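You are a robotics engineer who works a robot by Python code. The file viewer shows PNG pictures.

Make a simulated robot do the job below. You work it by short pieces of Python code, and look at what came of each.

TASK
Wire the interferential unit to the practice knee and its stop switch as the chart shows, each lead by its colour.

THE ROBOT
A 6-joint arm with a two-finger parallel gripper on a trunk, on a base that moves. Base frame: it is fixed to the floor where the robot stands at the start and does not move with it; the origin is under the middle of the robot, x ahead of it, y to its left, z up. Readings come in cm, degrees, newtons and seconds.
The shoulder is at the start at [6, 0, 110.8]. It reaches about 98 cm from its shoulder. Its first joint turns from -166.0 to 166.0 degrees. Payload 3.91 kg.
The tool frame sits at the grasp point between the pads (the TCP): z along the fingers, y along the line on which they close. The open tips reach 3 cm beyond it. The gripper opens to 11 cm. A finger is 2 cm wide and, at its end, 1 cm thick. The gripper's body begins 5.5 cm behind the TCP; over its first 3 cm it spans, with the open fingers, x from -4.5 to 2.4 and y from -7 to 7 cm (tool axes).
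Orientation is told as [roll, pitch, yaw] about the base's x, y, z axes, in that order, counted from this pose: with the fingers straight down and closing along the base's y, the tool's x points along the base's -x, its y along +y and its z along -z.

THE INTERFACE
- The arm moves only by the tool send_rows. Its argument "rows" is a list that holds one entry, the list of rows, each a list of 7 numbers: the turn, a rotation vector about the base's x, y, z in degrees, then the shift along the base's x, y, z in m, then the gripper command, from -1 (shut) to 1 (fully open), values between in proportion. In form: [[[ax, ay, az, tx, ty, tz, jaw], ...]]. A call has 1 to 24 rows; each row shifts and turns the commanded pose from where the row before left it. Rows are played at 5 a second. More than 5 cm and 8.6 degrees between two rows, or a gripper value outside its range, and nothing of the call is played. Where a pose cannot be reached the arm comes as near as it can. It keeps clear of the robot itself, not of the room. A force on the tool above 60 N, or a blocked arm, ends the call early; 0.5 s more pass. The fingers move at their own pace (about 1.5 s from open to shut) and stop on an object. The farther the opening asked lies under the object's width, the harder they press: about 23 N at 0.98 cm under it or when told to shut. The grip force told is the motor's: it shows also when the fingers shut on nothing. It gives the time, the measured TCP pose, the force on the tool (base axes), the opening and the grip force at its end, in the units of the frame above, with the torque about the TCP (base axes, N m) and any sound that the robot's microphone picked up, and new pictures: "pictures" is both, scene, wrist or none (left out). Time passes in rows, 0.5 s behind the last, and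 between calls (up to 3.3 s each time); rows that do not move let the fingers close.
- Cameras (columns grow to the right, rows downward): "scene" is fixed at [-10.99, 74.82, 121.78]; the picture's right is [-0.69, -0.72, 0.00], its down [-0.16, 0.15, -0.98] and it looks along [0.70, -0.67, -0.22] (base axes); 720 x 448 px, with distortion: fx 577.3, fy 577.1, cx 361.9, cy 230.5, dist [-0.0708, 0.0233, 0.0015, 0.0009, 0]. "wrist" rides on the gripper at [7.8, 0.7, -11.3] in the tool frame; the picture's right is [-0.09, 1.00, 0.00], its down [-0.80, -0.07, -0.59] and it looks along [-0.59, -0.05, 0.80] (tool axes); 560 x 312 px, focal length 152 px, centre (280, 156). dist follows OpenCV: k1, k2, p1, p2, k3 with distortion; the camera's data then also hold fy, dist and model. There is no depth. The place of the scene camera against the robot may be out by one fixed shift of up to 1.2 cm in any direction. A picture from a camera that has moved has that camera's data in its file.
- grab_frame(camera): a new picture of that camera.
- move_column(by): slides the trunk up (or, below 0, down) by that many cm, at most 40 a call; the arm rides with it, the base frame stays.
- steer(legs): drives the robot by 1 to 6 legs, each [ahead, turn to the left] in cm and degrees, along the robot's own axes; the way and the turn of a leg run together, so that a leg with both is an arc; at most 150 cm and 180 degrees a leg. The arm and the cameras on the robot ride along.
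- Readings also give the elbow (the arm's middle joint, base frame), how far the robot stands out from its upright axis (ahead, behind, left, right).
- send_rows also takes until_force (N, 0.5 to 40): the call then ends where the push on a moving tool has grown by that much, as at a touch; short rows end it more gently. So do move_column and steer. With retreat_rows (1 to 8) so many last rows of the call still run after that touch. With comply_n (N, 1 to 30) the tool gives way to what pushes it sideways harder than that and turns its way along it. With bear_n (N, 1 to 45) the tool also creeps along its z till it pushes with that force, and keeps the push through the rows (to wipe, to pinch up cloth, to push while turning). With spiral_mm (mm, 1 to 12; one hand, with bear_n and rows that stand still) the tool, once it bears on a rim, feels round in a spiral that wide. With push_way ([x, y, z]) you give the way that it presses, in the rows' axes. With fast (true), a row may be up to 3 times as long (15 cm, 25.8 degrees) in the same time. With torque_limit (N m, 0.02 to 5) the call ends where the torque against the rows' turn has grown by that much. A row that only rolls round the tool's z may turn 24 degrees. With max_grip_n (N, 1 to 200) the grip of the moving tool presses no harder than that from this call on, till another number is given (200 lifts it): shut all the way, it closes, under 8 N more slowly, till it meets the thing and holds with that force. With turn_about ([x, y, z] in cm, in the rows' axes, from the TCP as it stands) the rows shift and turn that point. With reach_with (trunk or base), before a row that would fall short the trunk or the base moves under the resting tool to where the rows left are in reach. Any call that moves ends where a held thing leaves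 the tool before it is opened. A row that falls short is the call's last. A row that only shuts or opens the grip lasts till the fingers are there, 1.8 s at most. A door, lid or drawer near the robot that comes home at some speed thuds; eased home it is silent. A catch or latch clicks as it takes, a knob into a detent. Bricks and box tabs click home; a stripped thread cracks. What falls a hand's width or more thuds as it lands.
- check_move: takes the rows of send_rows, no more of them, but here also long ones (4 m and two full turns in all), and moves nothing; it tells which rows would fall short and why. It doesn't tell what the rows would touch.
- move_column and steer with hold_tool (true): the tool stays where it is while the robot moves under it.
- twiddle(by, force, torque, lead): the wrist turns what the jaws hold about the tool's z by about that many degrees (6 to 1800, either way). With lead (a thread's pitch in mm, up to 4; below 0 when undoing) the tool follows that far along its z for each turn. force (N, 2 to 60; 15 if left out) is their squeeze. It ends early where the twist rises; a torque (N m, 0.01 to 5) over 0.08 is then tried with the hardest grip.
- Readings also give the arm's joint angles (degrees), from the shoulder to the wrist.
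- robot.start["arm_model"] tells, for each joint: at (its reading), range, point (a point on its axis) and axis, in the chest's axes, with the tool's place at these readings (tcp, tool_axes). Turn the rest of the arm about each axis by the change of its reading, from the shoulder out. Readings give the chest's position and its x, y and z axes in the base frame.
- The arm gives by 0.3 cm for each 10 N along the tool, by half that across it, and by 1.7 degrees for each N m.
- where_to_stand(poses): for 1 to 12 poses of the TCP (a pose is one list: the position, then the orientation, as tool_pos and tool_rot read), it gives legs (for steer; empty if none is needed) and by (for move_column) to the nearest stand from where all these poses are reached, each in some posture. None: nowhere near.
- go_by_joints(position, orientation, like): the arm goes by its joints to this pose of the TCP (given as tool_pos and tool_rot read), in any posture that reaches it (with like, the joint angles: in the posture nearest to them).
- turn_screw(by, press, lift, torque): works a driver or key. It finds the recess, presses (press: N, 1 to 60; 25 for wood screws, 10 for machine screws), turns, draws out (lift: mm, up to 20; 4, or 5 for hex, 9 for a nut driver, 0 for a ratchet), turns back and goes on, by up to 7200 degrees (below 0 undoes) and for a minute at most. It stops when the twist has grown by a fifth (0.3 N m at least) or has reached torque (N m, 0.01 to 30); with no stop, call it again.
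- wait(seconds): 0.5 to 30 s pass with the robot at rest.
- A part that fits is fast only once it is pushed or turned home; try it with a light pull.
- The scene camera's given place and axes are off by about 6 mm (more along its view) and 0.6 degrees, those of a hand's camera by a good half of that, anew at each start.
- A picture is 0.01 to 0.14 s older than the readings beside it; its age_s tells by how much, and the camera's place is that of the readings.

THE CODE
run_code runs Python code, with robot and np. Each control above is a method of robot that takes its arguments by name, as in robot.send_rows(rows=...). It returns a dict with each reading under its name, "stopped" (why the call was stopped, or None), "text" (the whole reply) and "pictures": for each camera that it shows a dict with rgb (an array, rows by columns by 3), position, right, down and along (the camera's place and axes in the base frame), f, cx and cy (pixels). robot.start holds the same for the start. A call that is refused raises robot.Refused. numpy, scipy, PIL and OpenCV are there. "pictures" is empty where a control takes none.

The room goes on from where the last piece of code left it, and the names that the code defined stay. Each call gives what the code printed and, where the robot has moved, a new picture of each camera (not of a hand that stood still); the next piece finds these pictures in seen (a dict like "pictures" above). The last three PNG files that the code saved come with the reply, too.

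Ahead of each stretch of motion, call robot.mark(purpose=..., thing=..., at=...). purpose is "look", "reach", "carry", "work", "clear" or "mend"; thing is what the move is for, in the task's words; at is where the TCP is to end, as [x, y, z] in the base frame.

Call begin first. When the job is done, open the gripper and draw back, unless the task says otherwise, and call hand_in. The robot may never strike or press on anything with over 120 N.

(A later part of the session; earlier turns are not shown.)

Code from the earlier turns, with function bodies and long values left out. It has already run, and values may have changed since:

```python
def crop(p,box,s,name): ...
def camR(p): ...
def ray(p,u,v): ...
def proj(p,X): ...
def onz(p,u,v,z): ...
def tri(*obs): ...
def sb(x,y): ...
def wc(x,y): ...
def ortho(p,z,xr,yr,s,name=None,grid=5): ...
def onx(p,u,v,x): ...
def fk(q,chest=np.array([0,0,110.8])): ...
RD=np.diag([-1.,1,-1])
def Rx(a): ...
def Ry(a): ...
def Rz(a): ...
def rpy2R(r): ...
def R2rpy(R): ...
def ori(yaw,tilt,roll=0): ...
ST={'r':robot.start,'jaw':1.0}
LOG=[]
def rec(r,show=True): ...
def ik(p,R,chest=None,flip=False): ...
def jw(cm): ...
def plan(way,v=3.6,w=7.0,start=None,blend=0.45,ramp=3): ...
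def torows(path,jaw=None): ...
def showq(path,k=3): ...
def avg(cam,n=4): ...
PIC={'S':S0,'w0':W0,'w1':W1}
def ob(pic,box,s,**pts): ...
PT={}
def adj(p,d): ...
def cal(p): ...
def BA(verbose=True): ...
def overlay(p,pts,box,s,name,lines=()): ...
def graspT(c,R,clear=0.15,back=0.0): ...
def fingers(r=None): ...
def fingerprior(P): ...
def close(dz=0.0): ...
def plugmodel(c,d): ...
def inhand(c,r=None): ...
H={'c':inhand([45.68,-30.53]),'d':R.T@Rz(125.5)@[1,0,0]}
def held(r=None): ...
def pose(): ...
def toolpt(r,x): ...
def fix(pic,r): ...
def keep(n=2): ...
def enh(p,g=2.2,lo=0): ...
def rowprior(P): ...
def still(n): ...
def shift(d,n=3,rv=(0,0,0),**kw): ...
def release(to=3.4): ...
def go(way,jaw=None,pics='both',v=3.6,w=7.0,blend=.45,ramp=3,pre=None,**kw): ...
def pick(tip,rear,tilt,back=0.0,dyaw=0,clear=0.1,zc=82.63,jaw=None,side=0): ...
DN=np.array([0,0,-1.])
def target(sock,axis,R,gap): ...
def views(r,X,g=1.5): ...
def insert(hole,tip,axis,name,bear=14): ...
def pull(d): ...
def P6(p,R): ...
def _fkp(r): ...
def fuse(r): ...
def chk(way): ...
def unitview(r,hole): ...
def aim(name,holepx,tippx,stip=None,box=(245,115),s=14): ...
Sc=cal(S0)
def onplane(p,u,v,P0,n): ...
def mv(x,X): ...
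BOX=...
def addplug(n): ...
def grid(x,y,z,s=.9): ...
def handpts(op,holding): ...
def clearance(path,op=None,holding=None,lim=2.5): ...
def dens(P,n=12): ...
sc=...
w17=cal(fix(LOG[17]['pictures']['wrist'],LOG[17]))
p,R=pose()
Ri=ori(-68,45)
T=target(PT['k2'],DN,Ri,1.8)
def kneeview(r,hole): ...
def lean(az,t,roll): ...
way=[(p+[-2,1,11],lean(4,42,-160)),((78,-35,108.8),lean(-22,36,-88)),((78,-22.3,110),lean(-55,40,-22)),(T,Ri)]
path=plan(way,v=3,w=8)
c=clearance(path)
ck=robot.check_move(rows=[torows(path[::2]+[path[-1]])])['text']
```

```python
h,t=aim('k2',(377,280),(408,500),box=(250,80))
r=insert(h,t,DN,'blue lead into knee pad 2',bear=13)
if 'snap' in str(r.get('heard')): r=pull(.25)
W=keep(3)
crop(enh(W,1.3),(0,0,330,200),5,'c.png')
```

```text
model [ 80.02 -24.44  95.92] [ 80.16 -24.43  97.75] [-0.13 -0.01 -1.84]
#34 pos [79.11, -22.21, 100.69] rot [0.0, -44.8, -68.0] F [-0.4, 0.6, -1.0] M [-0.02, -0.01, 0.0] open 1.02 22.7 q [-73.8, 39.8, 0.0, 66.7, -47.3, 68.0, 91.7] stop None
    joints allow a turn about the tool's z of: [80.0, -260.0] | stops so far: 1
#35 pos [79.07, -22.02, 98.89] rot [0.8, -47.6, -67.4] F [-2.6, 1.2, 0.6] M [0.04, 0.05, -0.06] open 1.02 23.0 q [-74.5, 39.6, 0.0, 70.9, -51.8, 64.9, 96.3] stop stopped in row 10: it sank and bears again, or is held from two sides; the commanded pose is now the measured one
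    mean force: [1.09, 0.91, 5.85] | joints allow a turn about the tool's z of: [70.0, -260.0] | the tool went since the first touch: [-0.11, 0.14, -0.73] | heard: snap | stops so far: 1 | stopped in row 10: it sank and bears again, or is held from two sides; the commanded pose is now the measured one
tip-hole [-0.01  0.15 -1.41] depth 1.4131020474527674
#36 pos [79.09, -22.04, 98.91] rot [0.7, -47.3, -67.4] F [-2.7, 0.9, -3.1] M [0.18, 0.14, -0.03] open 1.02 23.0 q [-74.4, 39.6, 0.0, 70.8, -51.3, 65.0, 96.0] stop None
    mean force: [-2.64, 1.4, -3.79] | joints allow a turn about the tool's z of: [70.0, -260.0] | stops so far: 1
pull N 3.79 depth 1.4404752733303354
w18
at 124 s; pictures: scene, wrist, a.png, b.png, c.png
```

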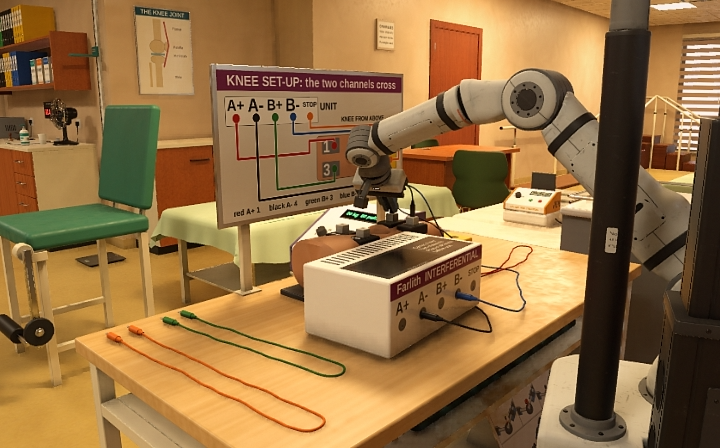

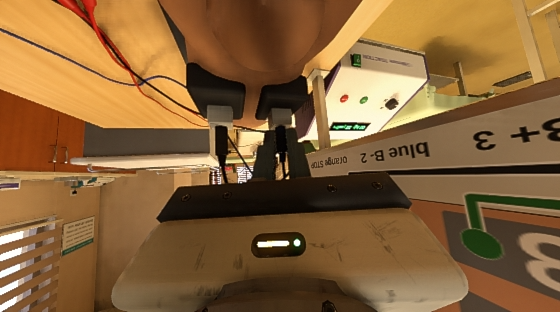

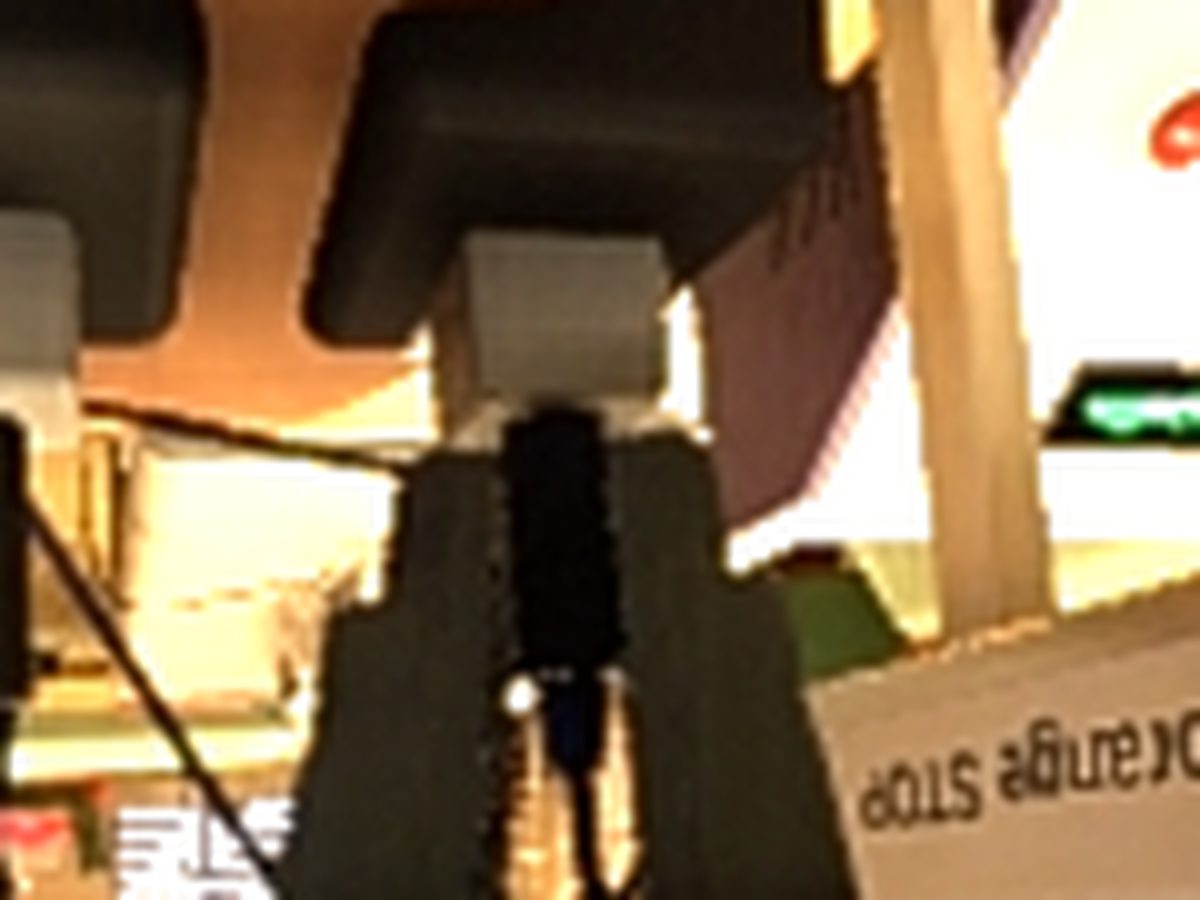

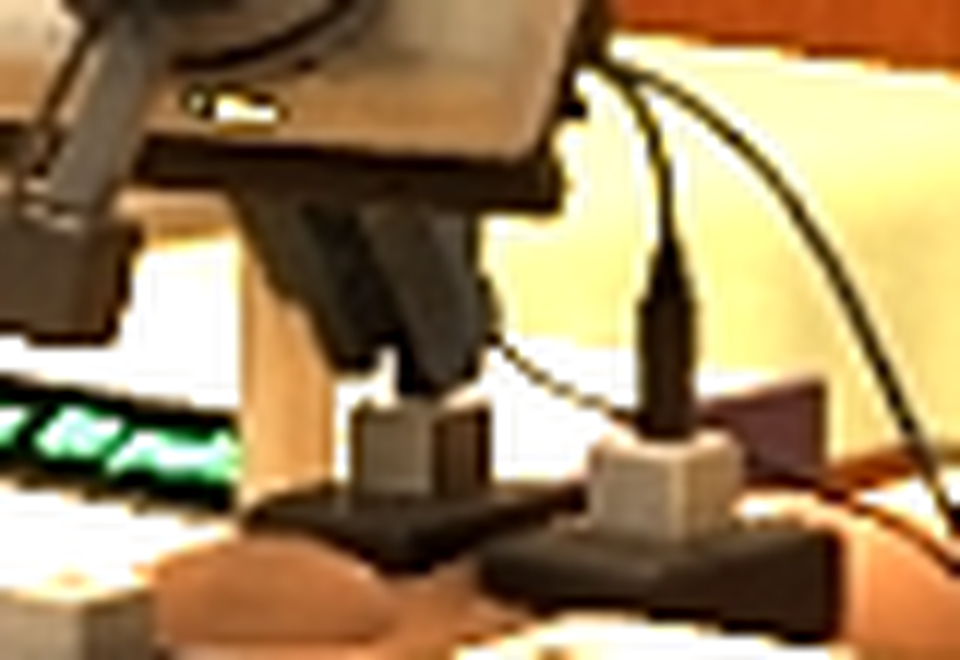

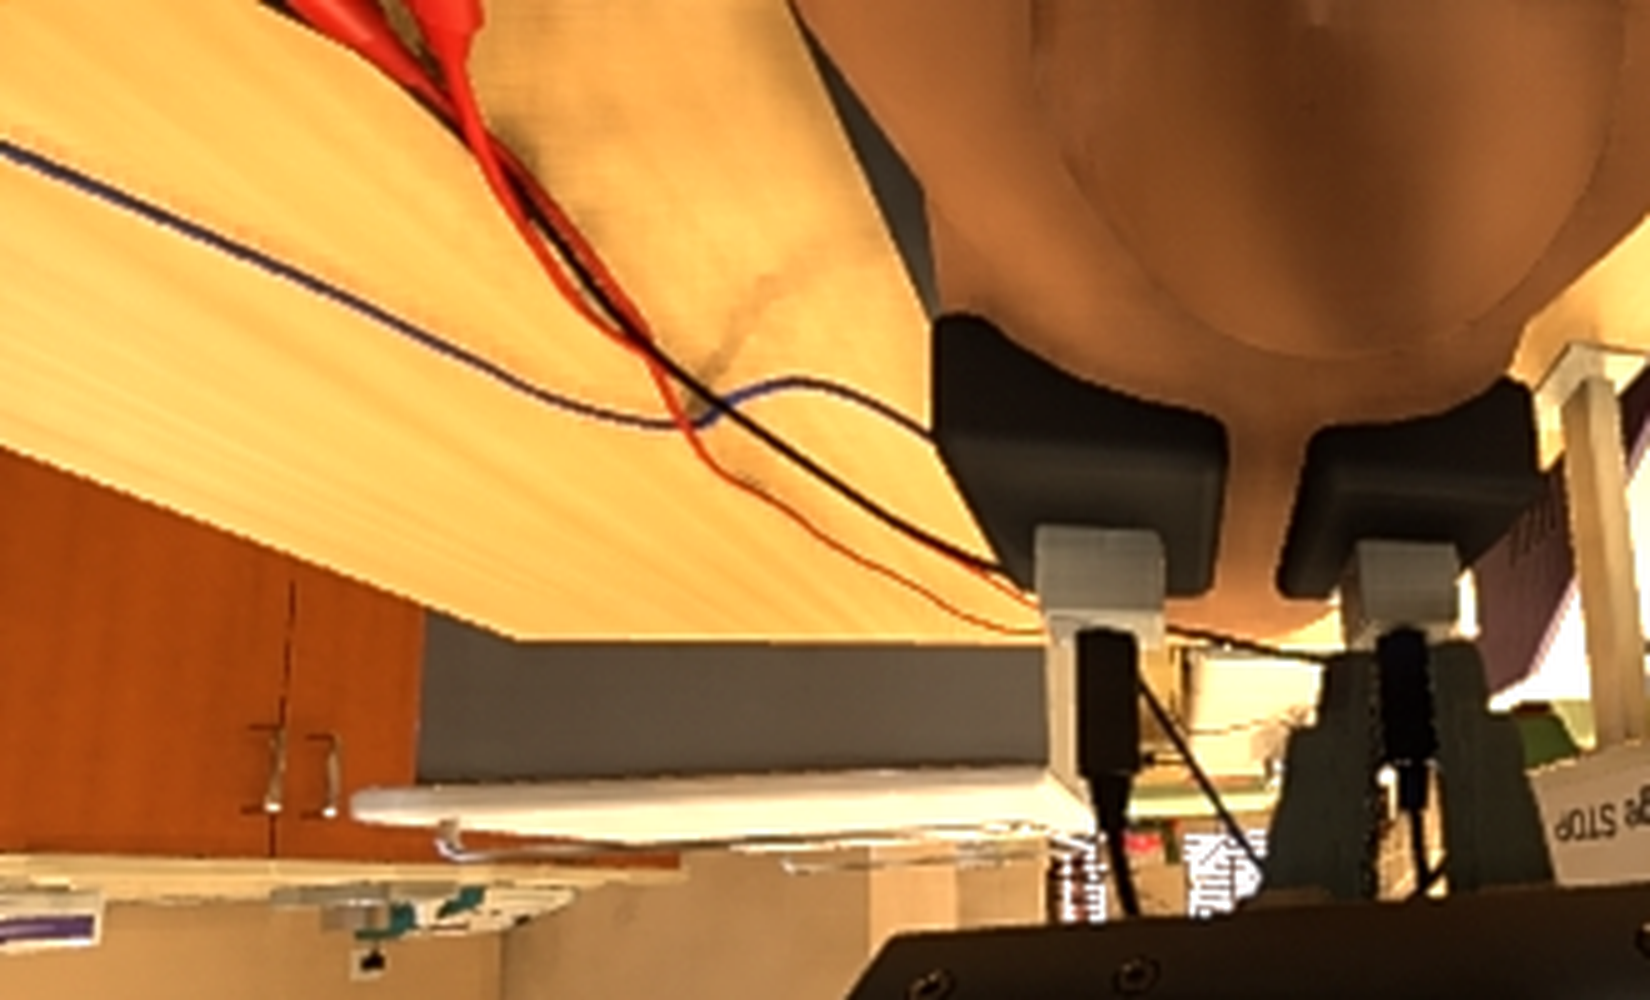

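```python
addplug('k2')
BOX['arcs']=((77,-29,99),(6,5.5,7),0)
def safe_go(way,need=0.3,op=None,holding=None,**kw):
    path=plan(way,v=kw.get('v',3.6),w=kw.get('w',7),blend=kw.get('blend',.45));showq(path,4);c=clearance(path,op,holding)
    ck=robot.check_move(rows=[torows(path[::2]+[path[-1]])])['text'];print(ck,c)
    if ck.startswith('every') and c>need: return go(way,**kw)
    print('NOT MOVED')
p,R=pose();Rg=ori(65-180,-45);G=graspT([63.1,-26.2],Rg)
way=[(p+[-1.8,5,5.5],ori(-68,44)),((68,-17.5,106),lean(-40,12,-50)),(G+[0,0,9],Rg)]
path=plan(way,v=3,w=8);showq(path);clearance(path,3.0,False)
```

```text
0 [ 79.06 -22.06  98.92] [-74.  40.   0.  71. -51.  65.  96.]
3 [ 77.88 -18.87 102.44] [-77.  38.   0.  68. -47.  71.  93.]
6 [ 73.7  -17.23 105.03] [-75.  31.   0.  70. -31.  73.  93.]
9 [ 68.98 -18.06 105.03] [-69.  24.   0.  78. -10.  69.  94.]
12 [ 66.   -21.14 101.62] [-58.  20.   0.  89.  13.  63.  85.]
15 [ 63.77 -25.19  96.74] [-46.  23.   0.  98.  39.  62.  69.]
18 [ 62.5  -27.48  93.98] [-40.  26.   0. 101.  51.  66.  61.]
  near ('knee', 'finger') 1.8 at 0.0 span 0.0 1.0 of 18
  near ('k2', 'finger') 0.6 at 0.0 span 0.0 1.75 of 18
  near ('k3', 'cam') 2.3 at 0.0 span 0.0 0.25 of 18
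  near ('k4', 'finger') 2.2 at 0.0 span 0.0 1.5 of 18
  near ('plug k4', 'finger') 1.9 at 0.2 span 0.0 2.75 of 18
  near ('plug k2', 'finger') 0.7 at 0.2 span 0.0 2.75 of 18
  near ('arcs', 'finger') -2.2 at 0.0 span 0.0 12.25 of 18
  near ('arcs', 'body') 0.9 at 13.2 span 0.0 15.0 of 18
at 124 s; pictures: none, as the robot has not moved
```

```python
ARC=BOX.pop('arcs')
way=[(p+[-1.8,5.5,6],ori(-68,44)),((66,-17,106),lean(-40,12,-50)),(G+[0,0,8],Rg)]
robot.mark(purpose='reach',thing='red lead',at=list(map(float,G)))
r=safe_go(way,op=3.0,holding=False,pre=3.0,v=3,w=8)
W=keep(3)
crop(W,(60,0,560,260),3.3,'a.png')
ortho(cal(W),82.63,(56,68),(-33,-20),70,'b.png',1)
crop(r['pictures']['scene'],(370,150,570,320),6,'c.png')
```

```text
0 [ 79.06 -22.06  98.92] [-74.  40.   0.  71. -51.  65.  96.]
4 [ 76.96 -17.34 104.15] [-78.  36.   0.  66. -44.  73.  92.]
8 [ 69.18 -17.01 105.52] [-72.  24.   0.  78. -19.  71.  95.]
12 [ 64.76 -20.72 101.38] [-59.  19.   0.  92.  13.  61.  85.]
16 [ 62.89 -26.33  94.41] [-43.  25.   0. 101.  46.  63.  63.]
18 [ 62.5  -27.48  92.98] [-40.  27.   0. 102.  51.  65.  59.]
  near ('knee', 'finger') 1.8 at 0.0 span 0.0 1.0 of 18
  near ('k2', 'finger') 0.6 at 0.0 span 0.0 1.75 of 18
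  near ('k3', 'cam') 2.3 at 0.0 span 0.0 0.25 of 18
  near ('k4', 'finger') 2.2 at 0.0 span 0.0 1.5 of 18
  near ('plug k4', 'finger') 1.9 at 0.0 span 0.0 2.5 of 18
  near ('plug k2', 'finger') 0.7 at 0.2 span 0.0 2.75 of 18
every row is in reach 0.7275466151155797
#37 pos [62.44, -27.63, 93.29] rot [0.5, 44.6, -115.2] F [0.7, 1.1, -0.5] M [-0.03, -0.02, 0.0] open 3.03 0.0 q [-40.1, 26.5, 0.0, 101.9, 51.1, 64.2, 60.1] stop None
    joints allow a turn about the tool's z of: [110.0, -230.0] | stops so far: 1
w19
at 129 s; pictures: scene, wrist, a.png, b.png, c.png
```

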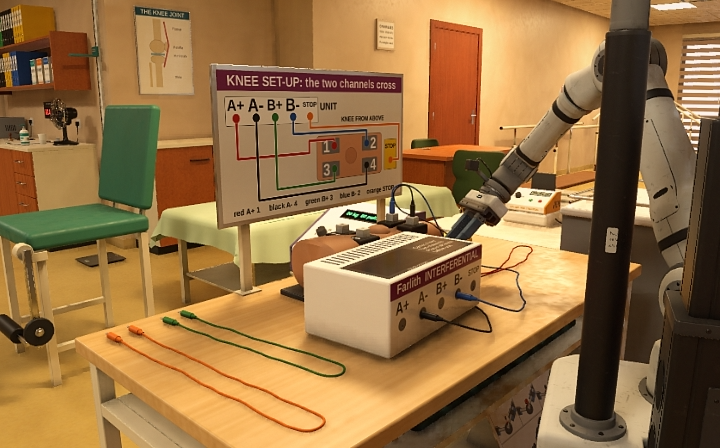

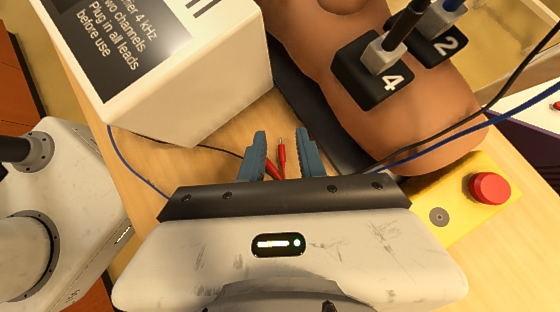

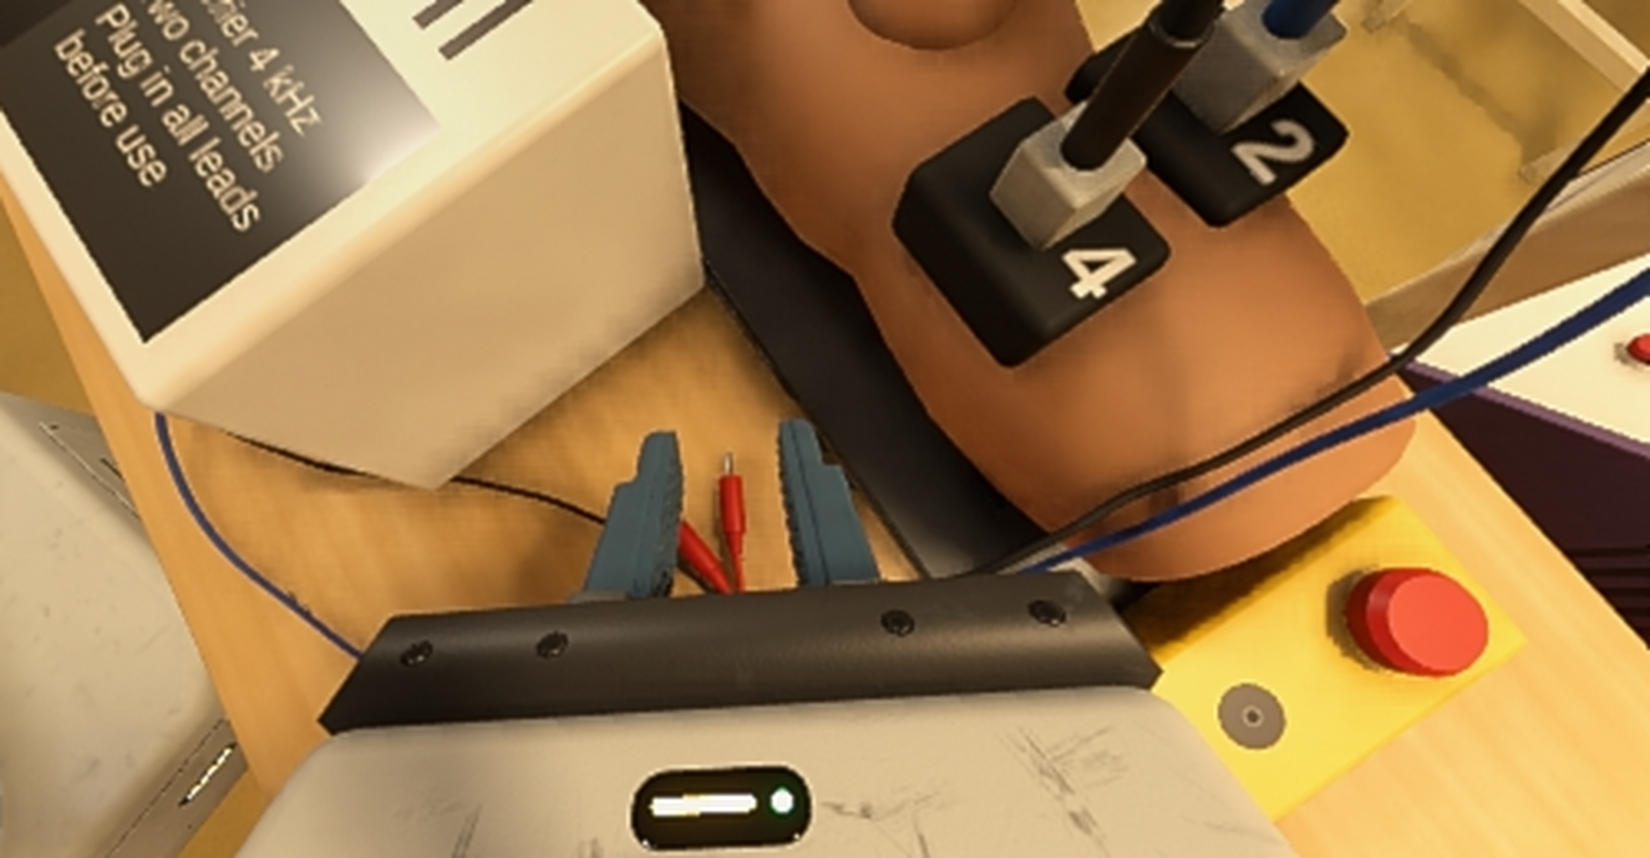

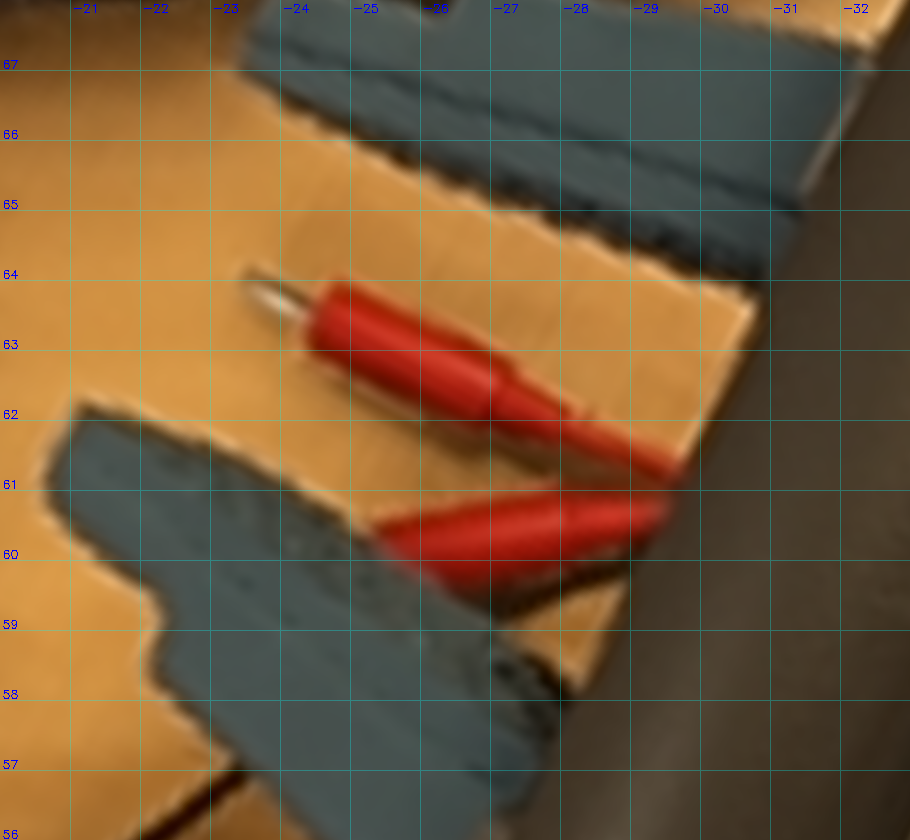

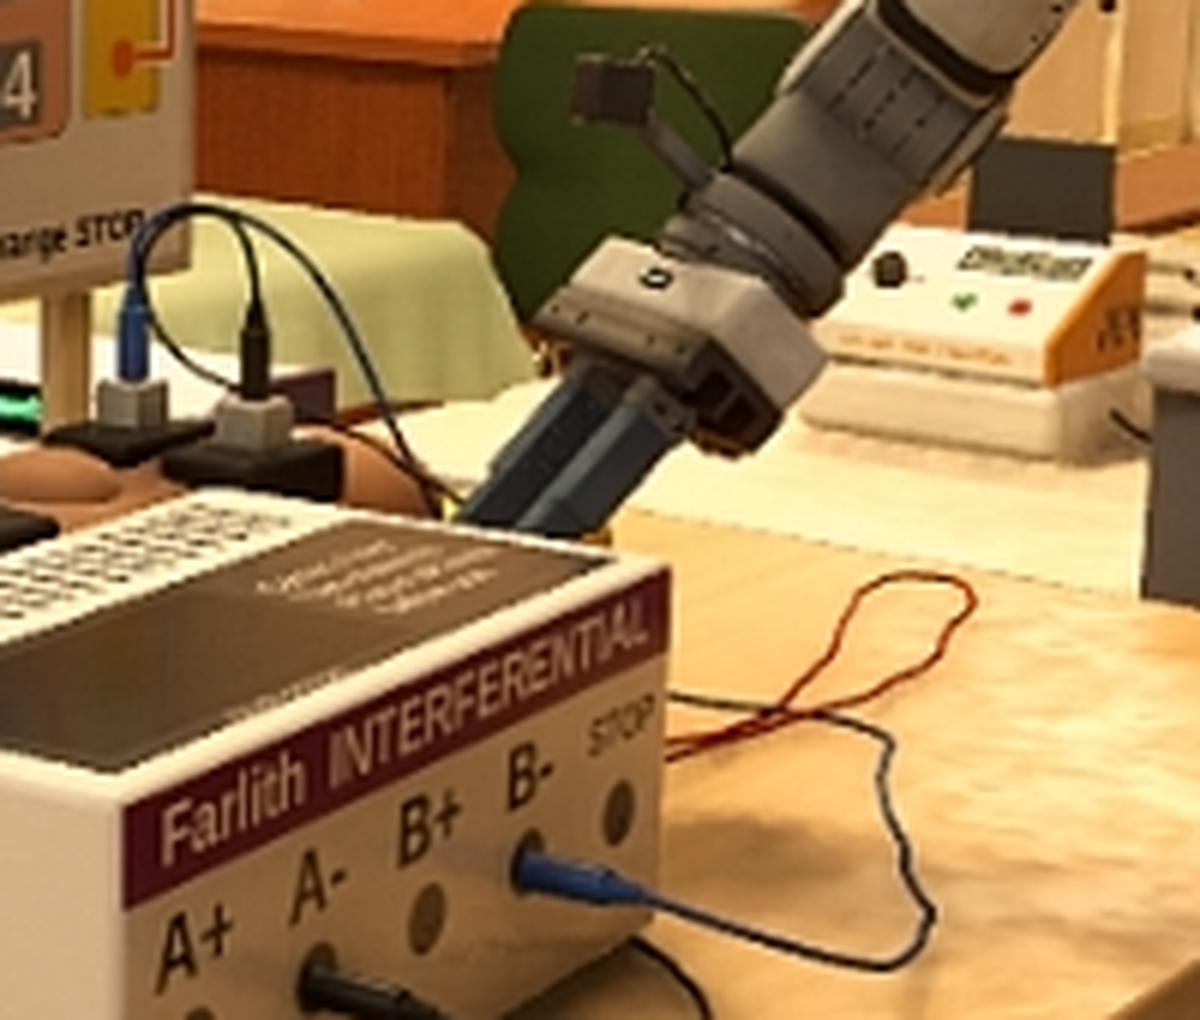

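```python
Rg=ori(64.2-180,-45);c=clearance(plan([(graspT([63,-26.35],Rg,.1),Rg)]),2.2,False)
r=pick((64.17,-23.42),(61.88,-28.15),-45,back=.45,jaw=jw(2.2),side=-.22)
crop(PIC['w%d'%(len(PIC)-2)],(120,40,520,240),4,'b.png')
```

```text
near ('table', 'finger') 0.1 at 5.0 span 3.25 5.0 of 5
len 5.255187912910438 az 64.16634457601954 c [ 62.98 -25.88]
#38 pos [62.47, -27.65, 84.85] rot [-0.2, 45.1, -115.4] F [-1.4, 0.3, 0.7] M [0.03, 0.03, -0.01] open 2.33 0.1 q [-39.9, 34.2, 0.0, 104.9, 56.2, 58.6, 50.2] stop None
    joints allow a turn about the tool's z of: [120.0, -220.0] | stops so far: 1
#39 pos [62.49, -27.68, 84.84] rot [-0.1, 45.2, -115.9] F [0.2, -0.2, 1.4] M [0.03, -0.01, -0.01] open 1.03 23.1 q [-39.9, 34.1, 0.0, 105.2, 56.5, 58.3, 50.3] stop None
    mean force: [-0.01, 0.32, 0.96] | joints allow a turn about the tool's z of: [120.0, -220.0] | stops so far: 1
{'c': array([-0.29,  0.  ,  2.82]), 'd': array([0.7 , 0.  , 0.71]), 'tip': array([1.69, 0.  , 4.8 ]), 'hole': array([ 80.02, -24.44,  95.92]), 'ax': array([ 0.,  0., -1.])}
w20
at 132 s; pictures: scene, wrist, a.png, b.png
```

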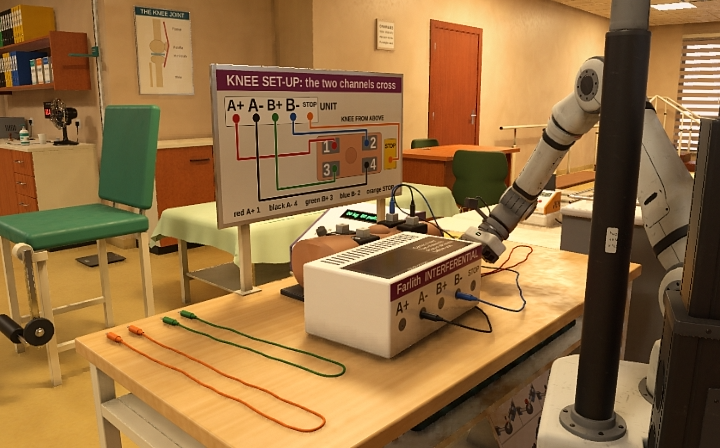

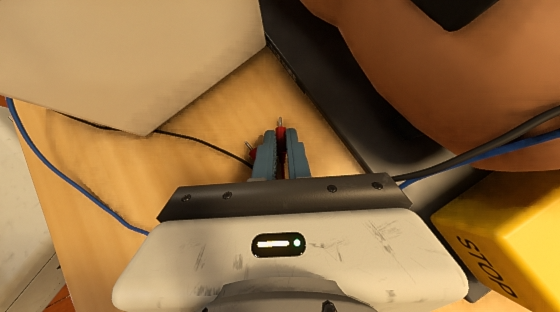

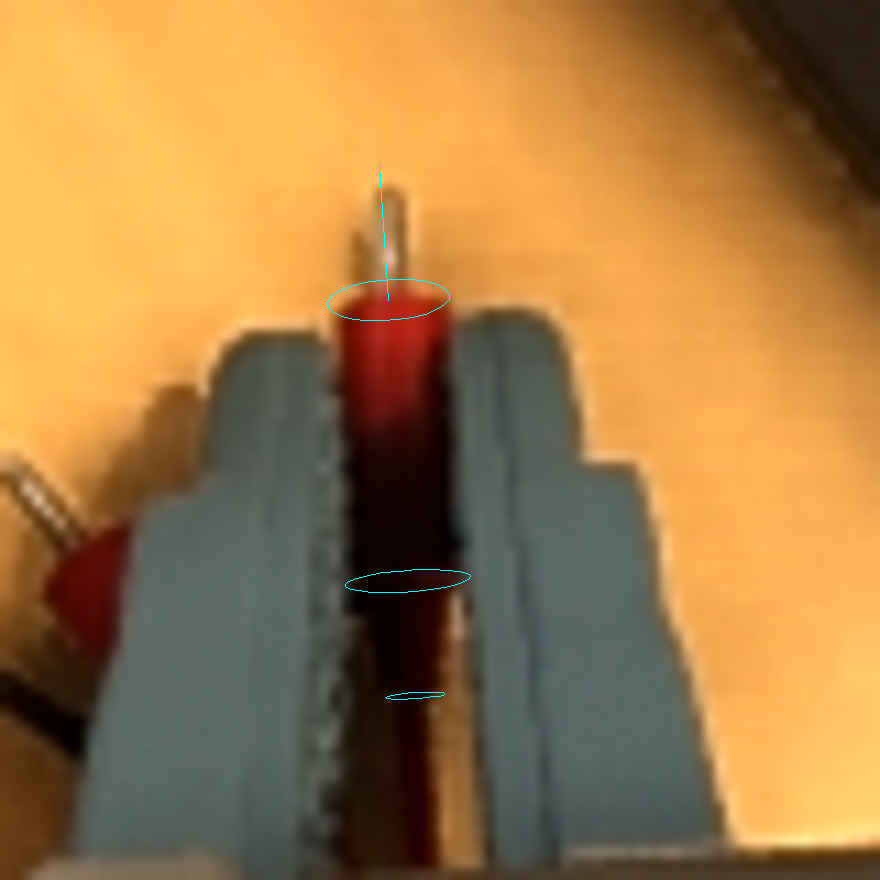

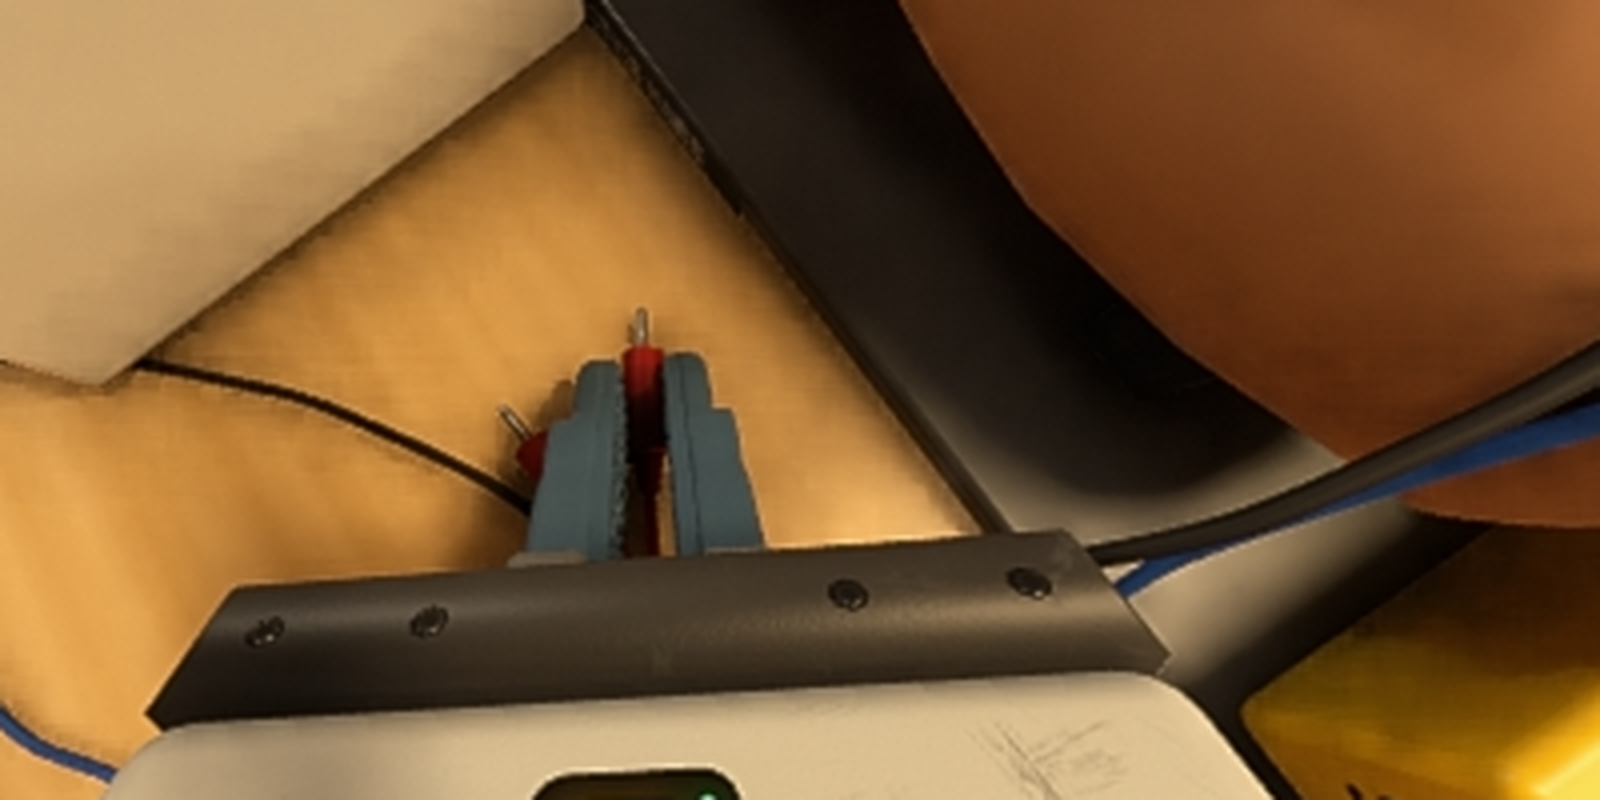

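```python
H['c']=H['c']-.12*H['d'];H['tip']=H['c']+2.75*H['d']
p,R=pose();Ri=ori(-5,45);T=target(PT['k1'],DN,Ri,1.8)
way=[(p+[0,1,12],ori(-108,-35)),((69,-13,105.5),lean(10,28,-45)),(T+[-1.2,-.5,2],Ri),(T,Ri)]
robot.mark(purpose='carry',thing='red lead to knee pad 1',at=list(map(float,T+DN*3.2)))
r=safe_go(way,v=3,w=8)
W=kneeview(r,PT['k1'])
```

```text
0 [ 62.45 -27.61  84.82] [-40.  34.   0. 105.  56.  58.  50.]
4 [ 62.47 -26.92  92.76] [-42.  27.   0. 100.  44.  64.  63.]
8 [ 64.06 -23.26  98.95] [-50.  21.   0.  94.  30.  64.  60.]
12 [ 66.49 -18.22 102.17] [-60.  18.   0.  93.  18.  55.  48.]
16 [ 69.28 -13.25 104.86] [-69.  16.   0.  93.   4.  44.  36.]
20 [ 74.3   -8.75 104.26] [-77.  19.   0.  93. -20.  28.  35.]
23 [ 76.74  -7.26 101.97] [-78.  23.   0.  93. -31.  24.  40.]
  near ('table', 'finger') -0.0 at 0.0 span 0.0 2.0 of 23
  near ('table', 'plug') 0.0 at 0.0 span 0.0 2.0 of 23
  near ('k1', 'plug') 1.8 at 23.0 span 22.0 23.0 of 23
every row is in reach 0.49837916468619836
#40 pos [76.64, -7.17, 101.87] rot [-0.3, -45.0, -4.7] F [0.2, -0.6, 0.3] M [0.01, -0.02, 0.02] open 1.03 23.3 q [-78.4, 23.1, 0.0, 92.6, -30.9, 23.6, 40.6] stop None
    joints allow a turn about the tool's z of: [130.0, -210.0] | stops so far: 1
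w21
at 137 s; pictures: scene, wrist, a.png, b.png, c.png
```

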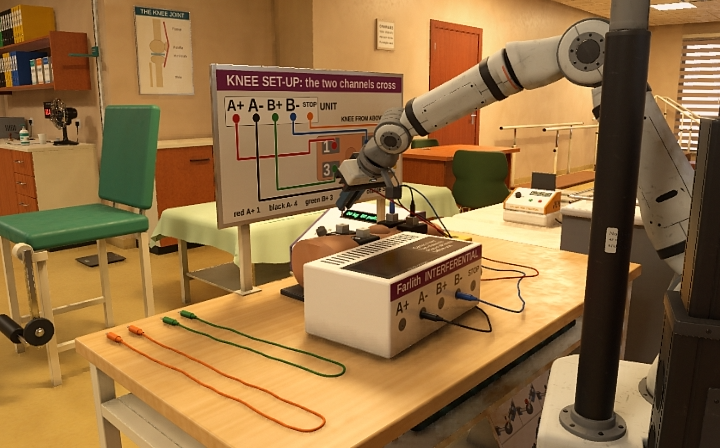

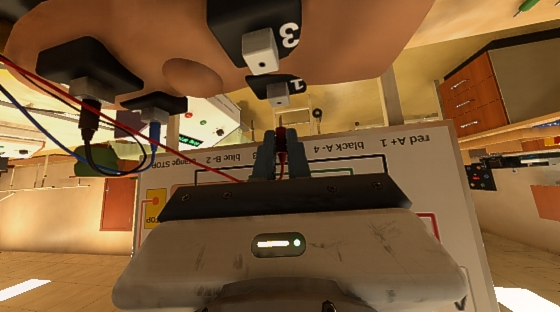

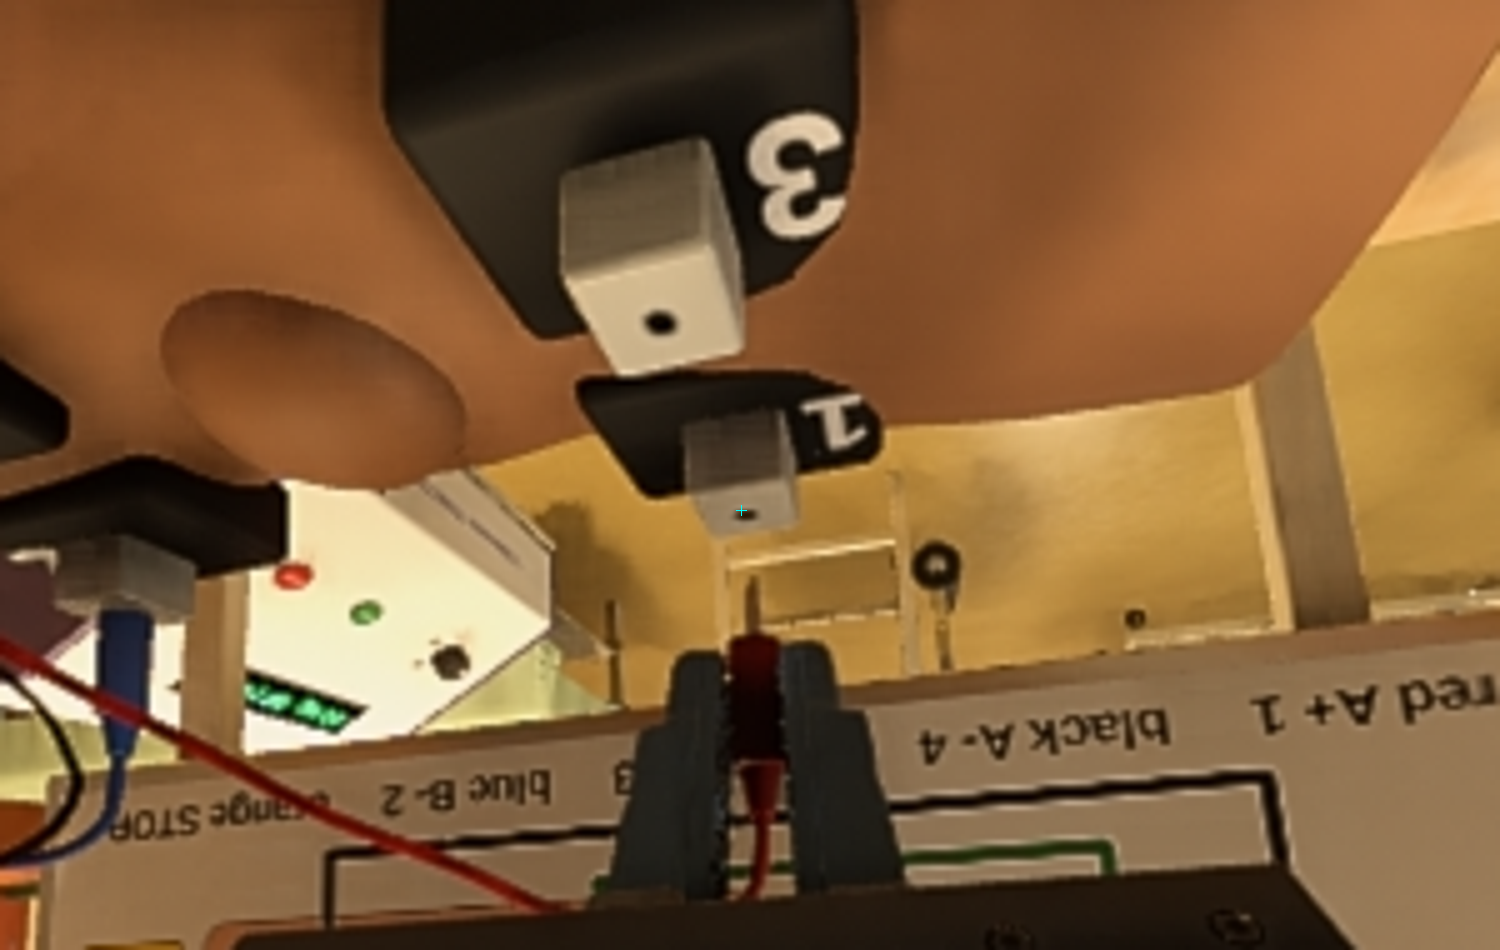

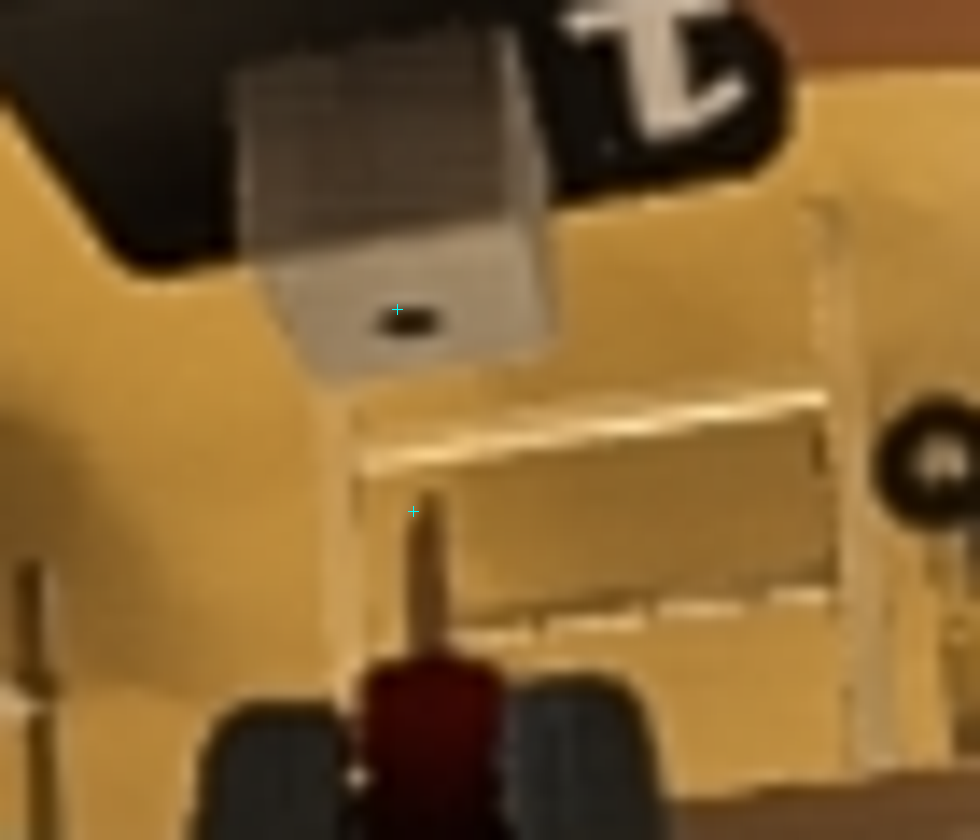

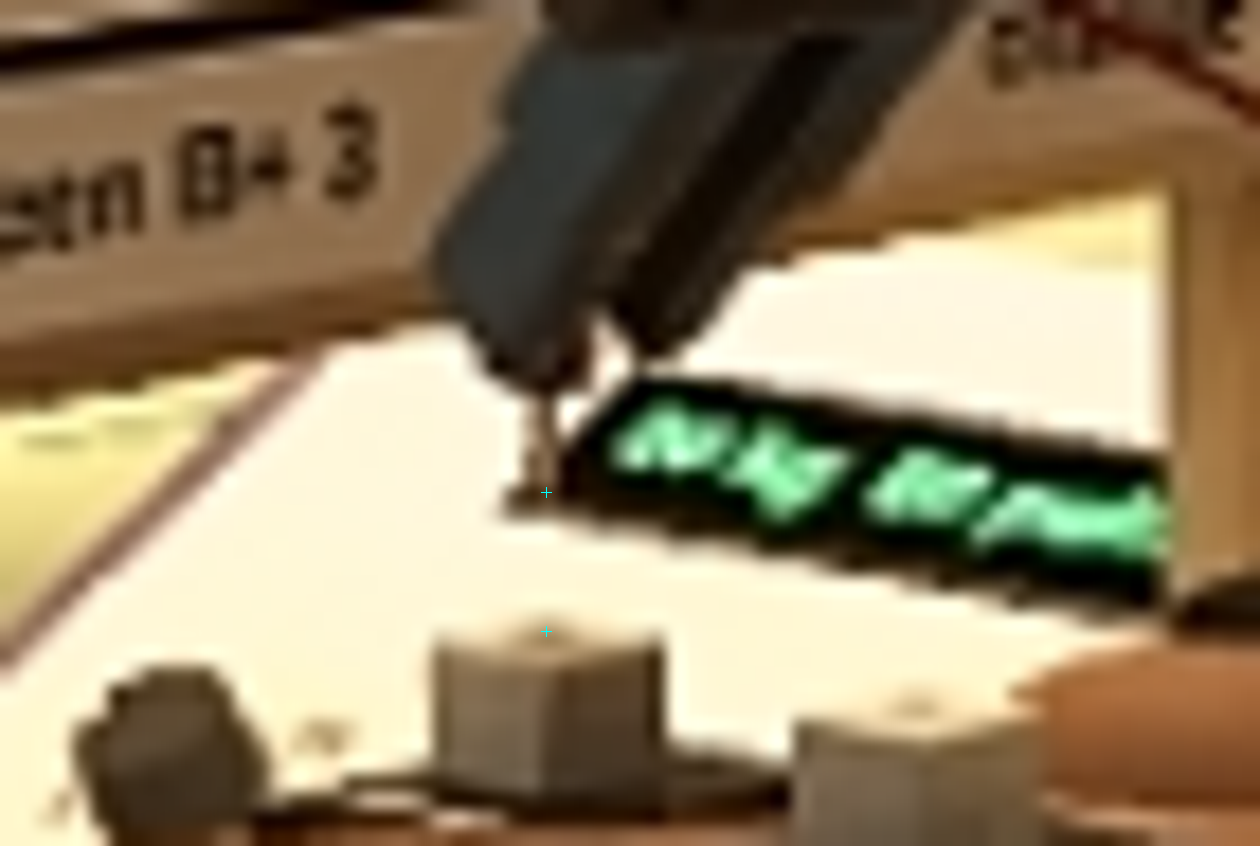

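```python
h,t=aim('k1',(408,322),(428,495),box=(250,80))
r=insert(h,t,DN,'red lead into knee pad 1',bear=13)
if 'snap' in str(r.get('heard')): r=pull(.22)
W=keep(3)
crop(avg('scene',3),(320,150,570,330),6,'c.png')
```

```text
model [78.98 -7.38 95.84] [78.85 -7.3  97.36] [ 0.14 -0.09 -1.52]
#41 pos [76.9, -7.27, 100.61] rot [-0.3, -44.9, -4.7] F [-0.7, 0.2, 0.5] M [0.01, 0.01, 0.01] open 1.03 23.3 q [-78.2, 24.1, 0.0, 93.2, -32.5, 22.2, 42.3] stop None
    joints allow a turn about the tool's z of: [130.0, -210.0] | stops so far: 1
#42 pos [76.5, -6.98, 99.42] rot [-0.6, -46.4, -4.6] F [-3.5, -0.7, 1.5] M [-0.01, 0.15, -0.03] open 1.06 23.2 q [-78.8, 24.3, 0.0, 95.6, -40.7, 19.7, 50.8] stop stopped in row 10: it sank and bears again, or is held from two sides; the commanded pose is now the measured one
    mean force: [-0.52, -0.35, 6.83] | joints allow a turn about the tool's z of: [120.0, -220.0] | the tool went since the first touch: [-0.35, 0.2, -0.84] | stops so far: 1 | stopped in row 10: it sank and bears again, or is held from two sides; the commanded pose is now the measured one
tip-hole [-0.19  0.22 -0.91] depth 0.908258409999533
w22
at 144 s; pictures: scene, wrist, a.png, b.png, c.png
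```

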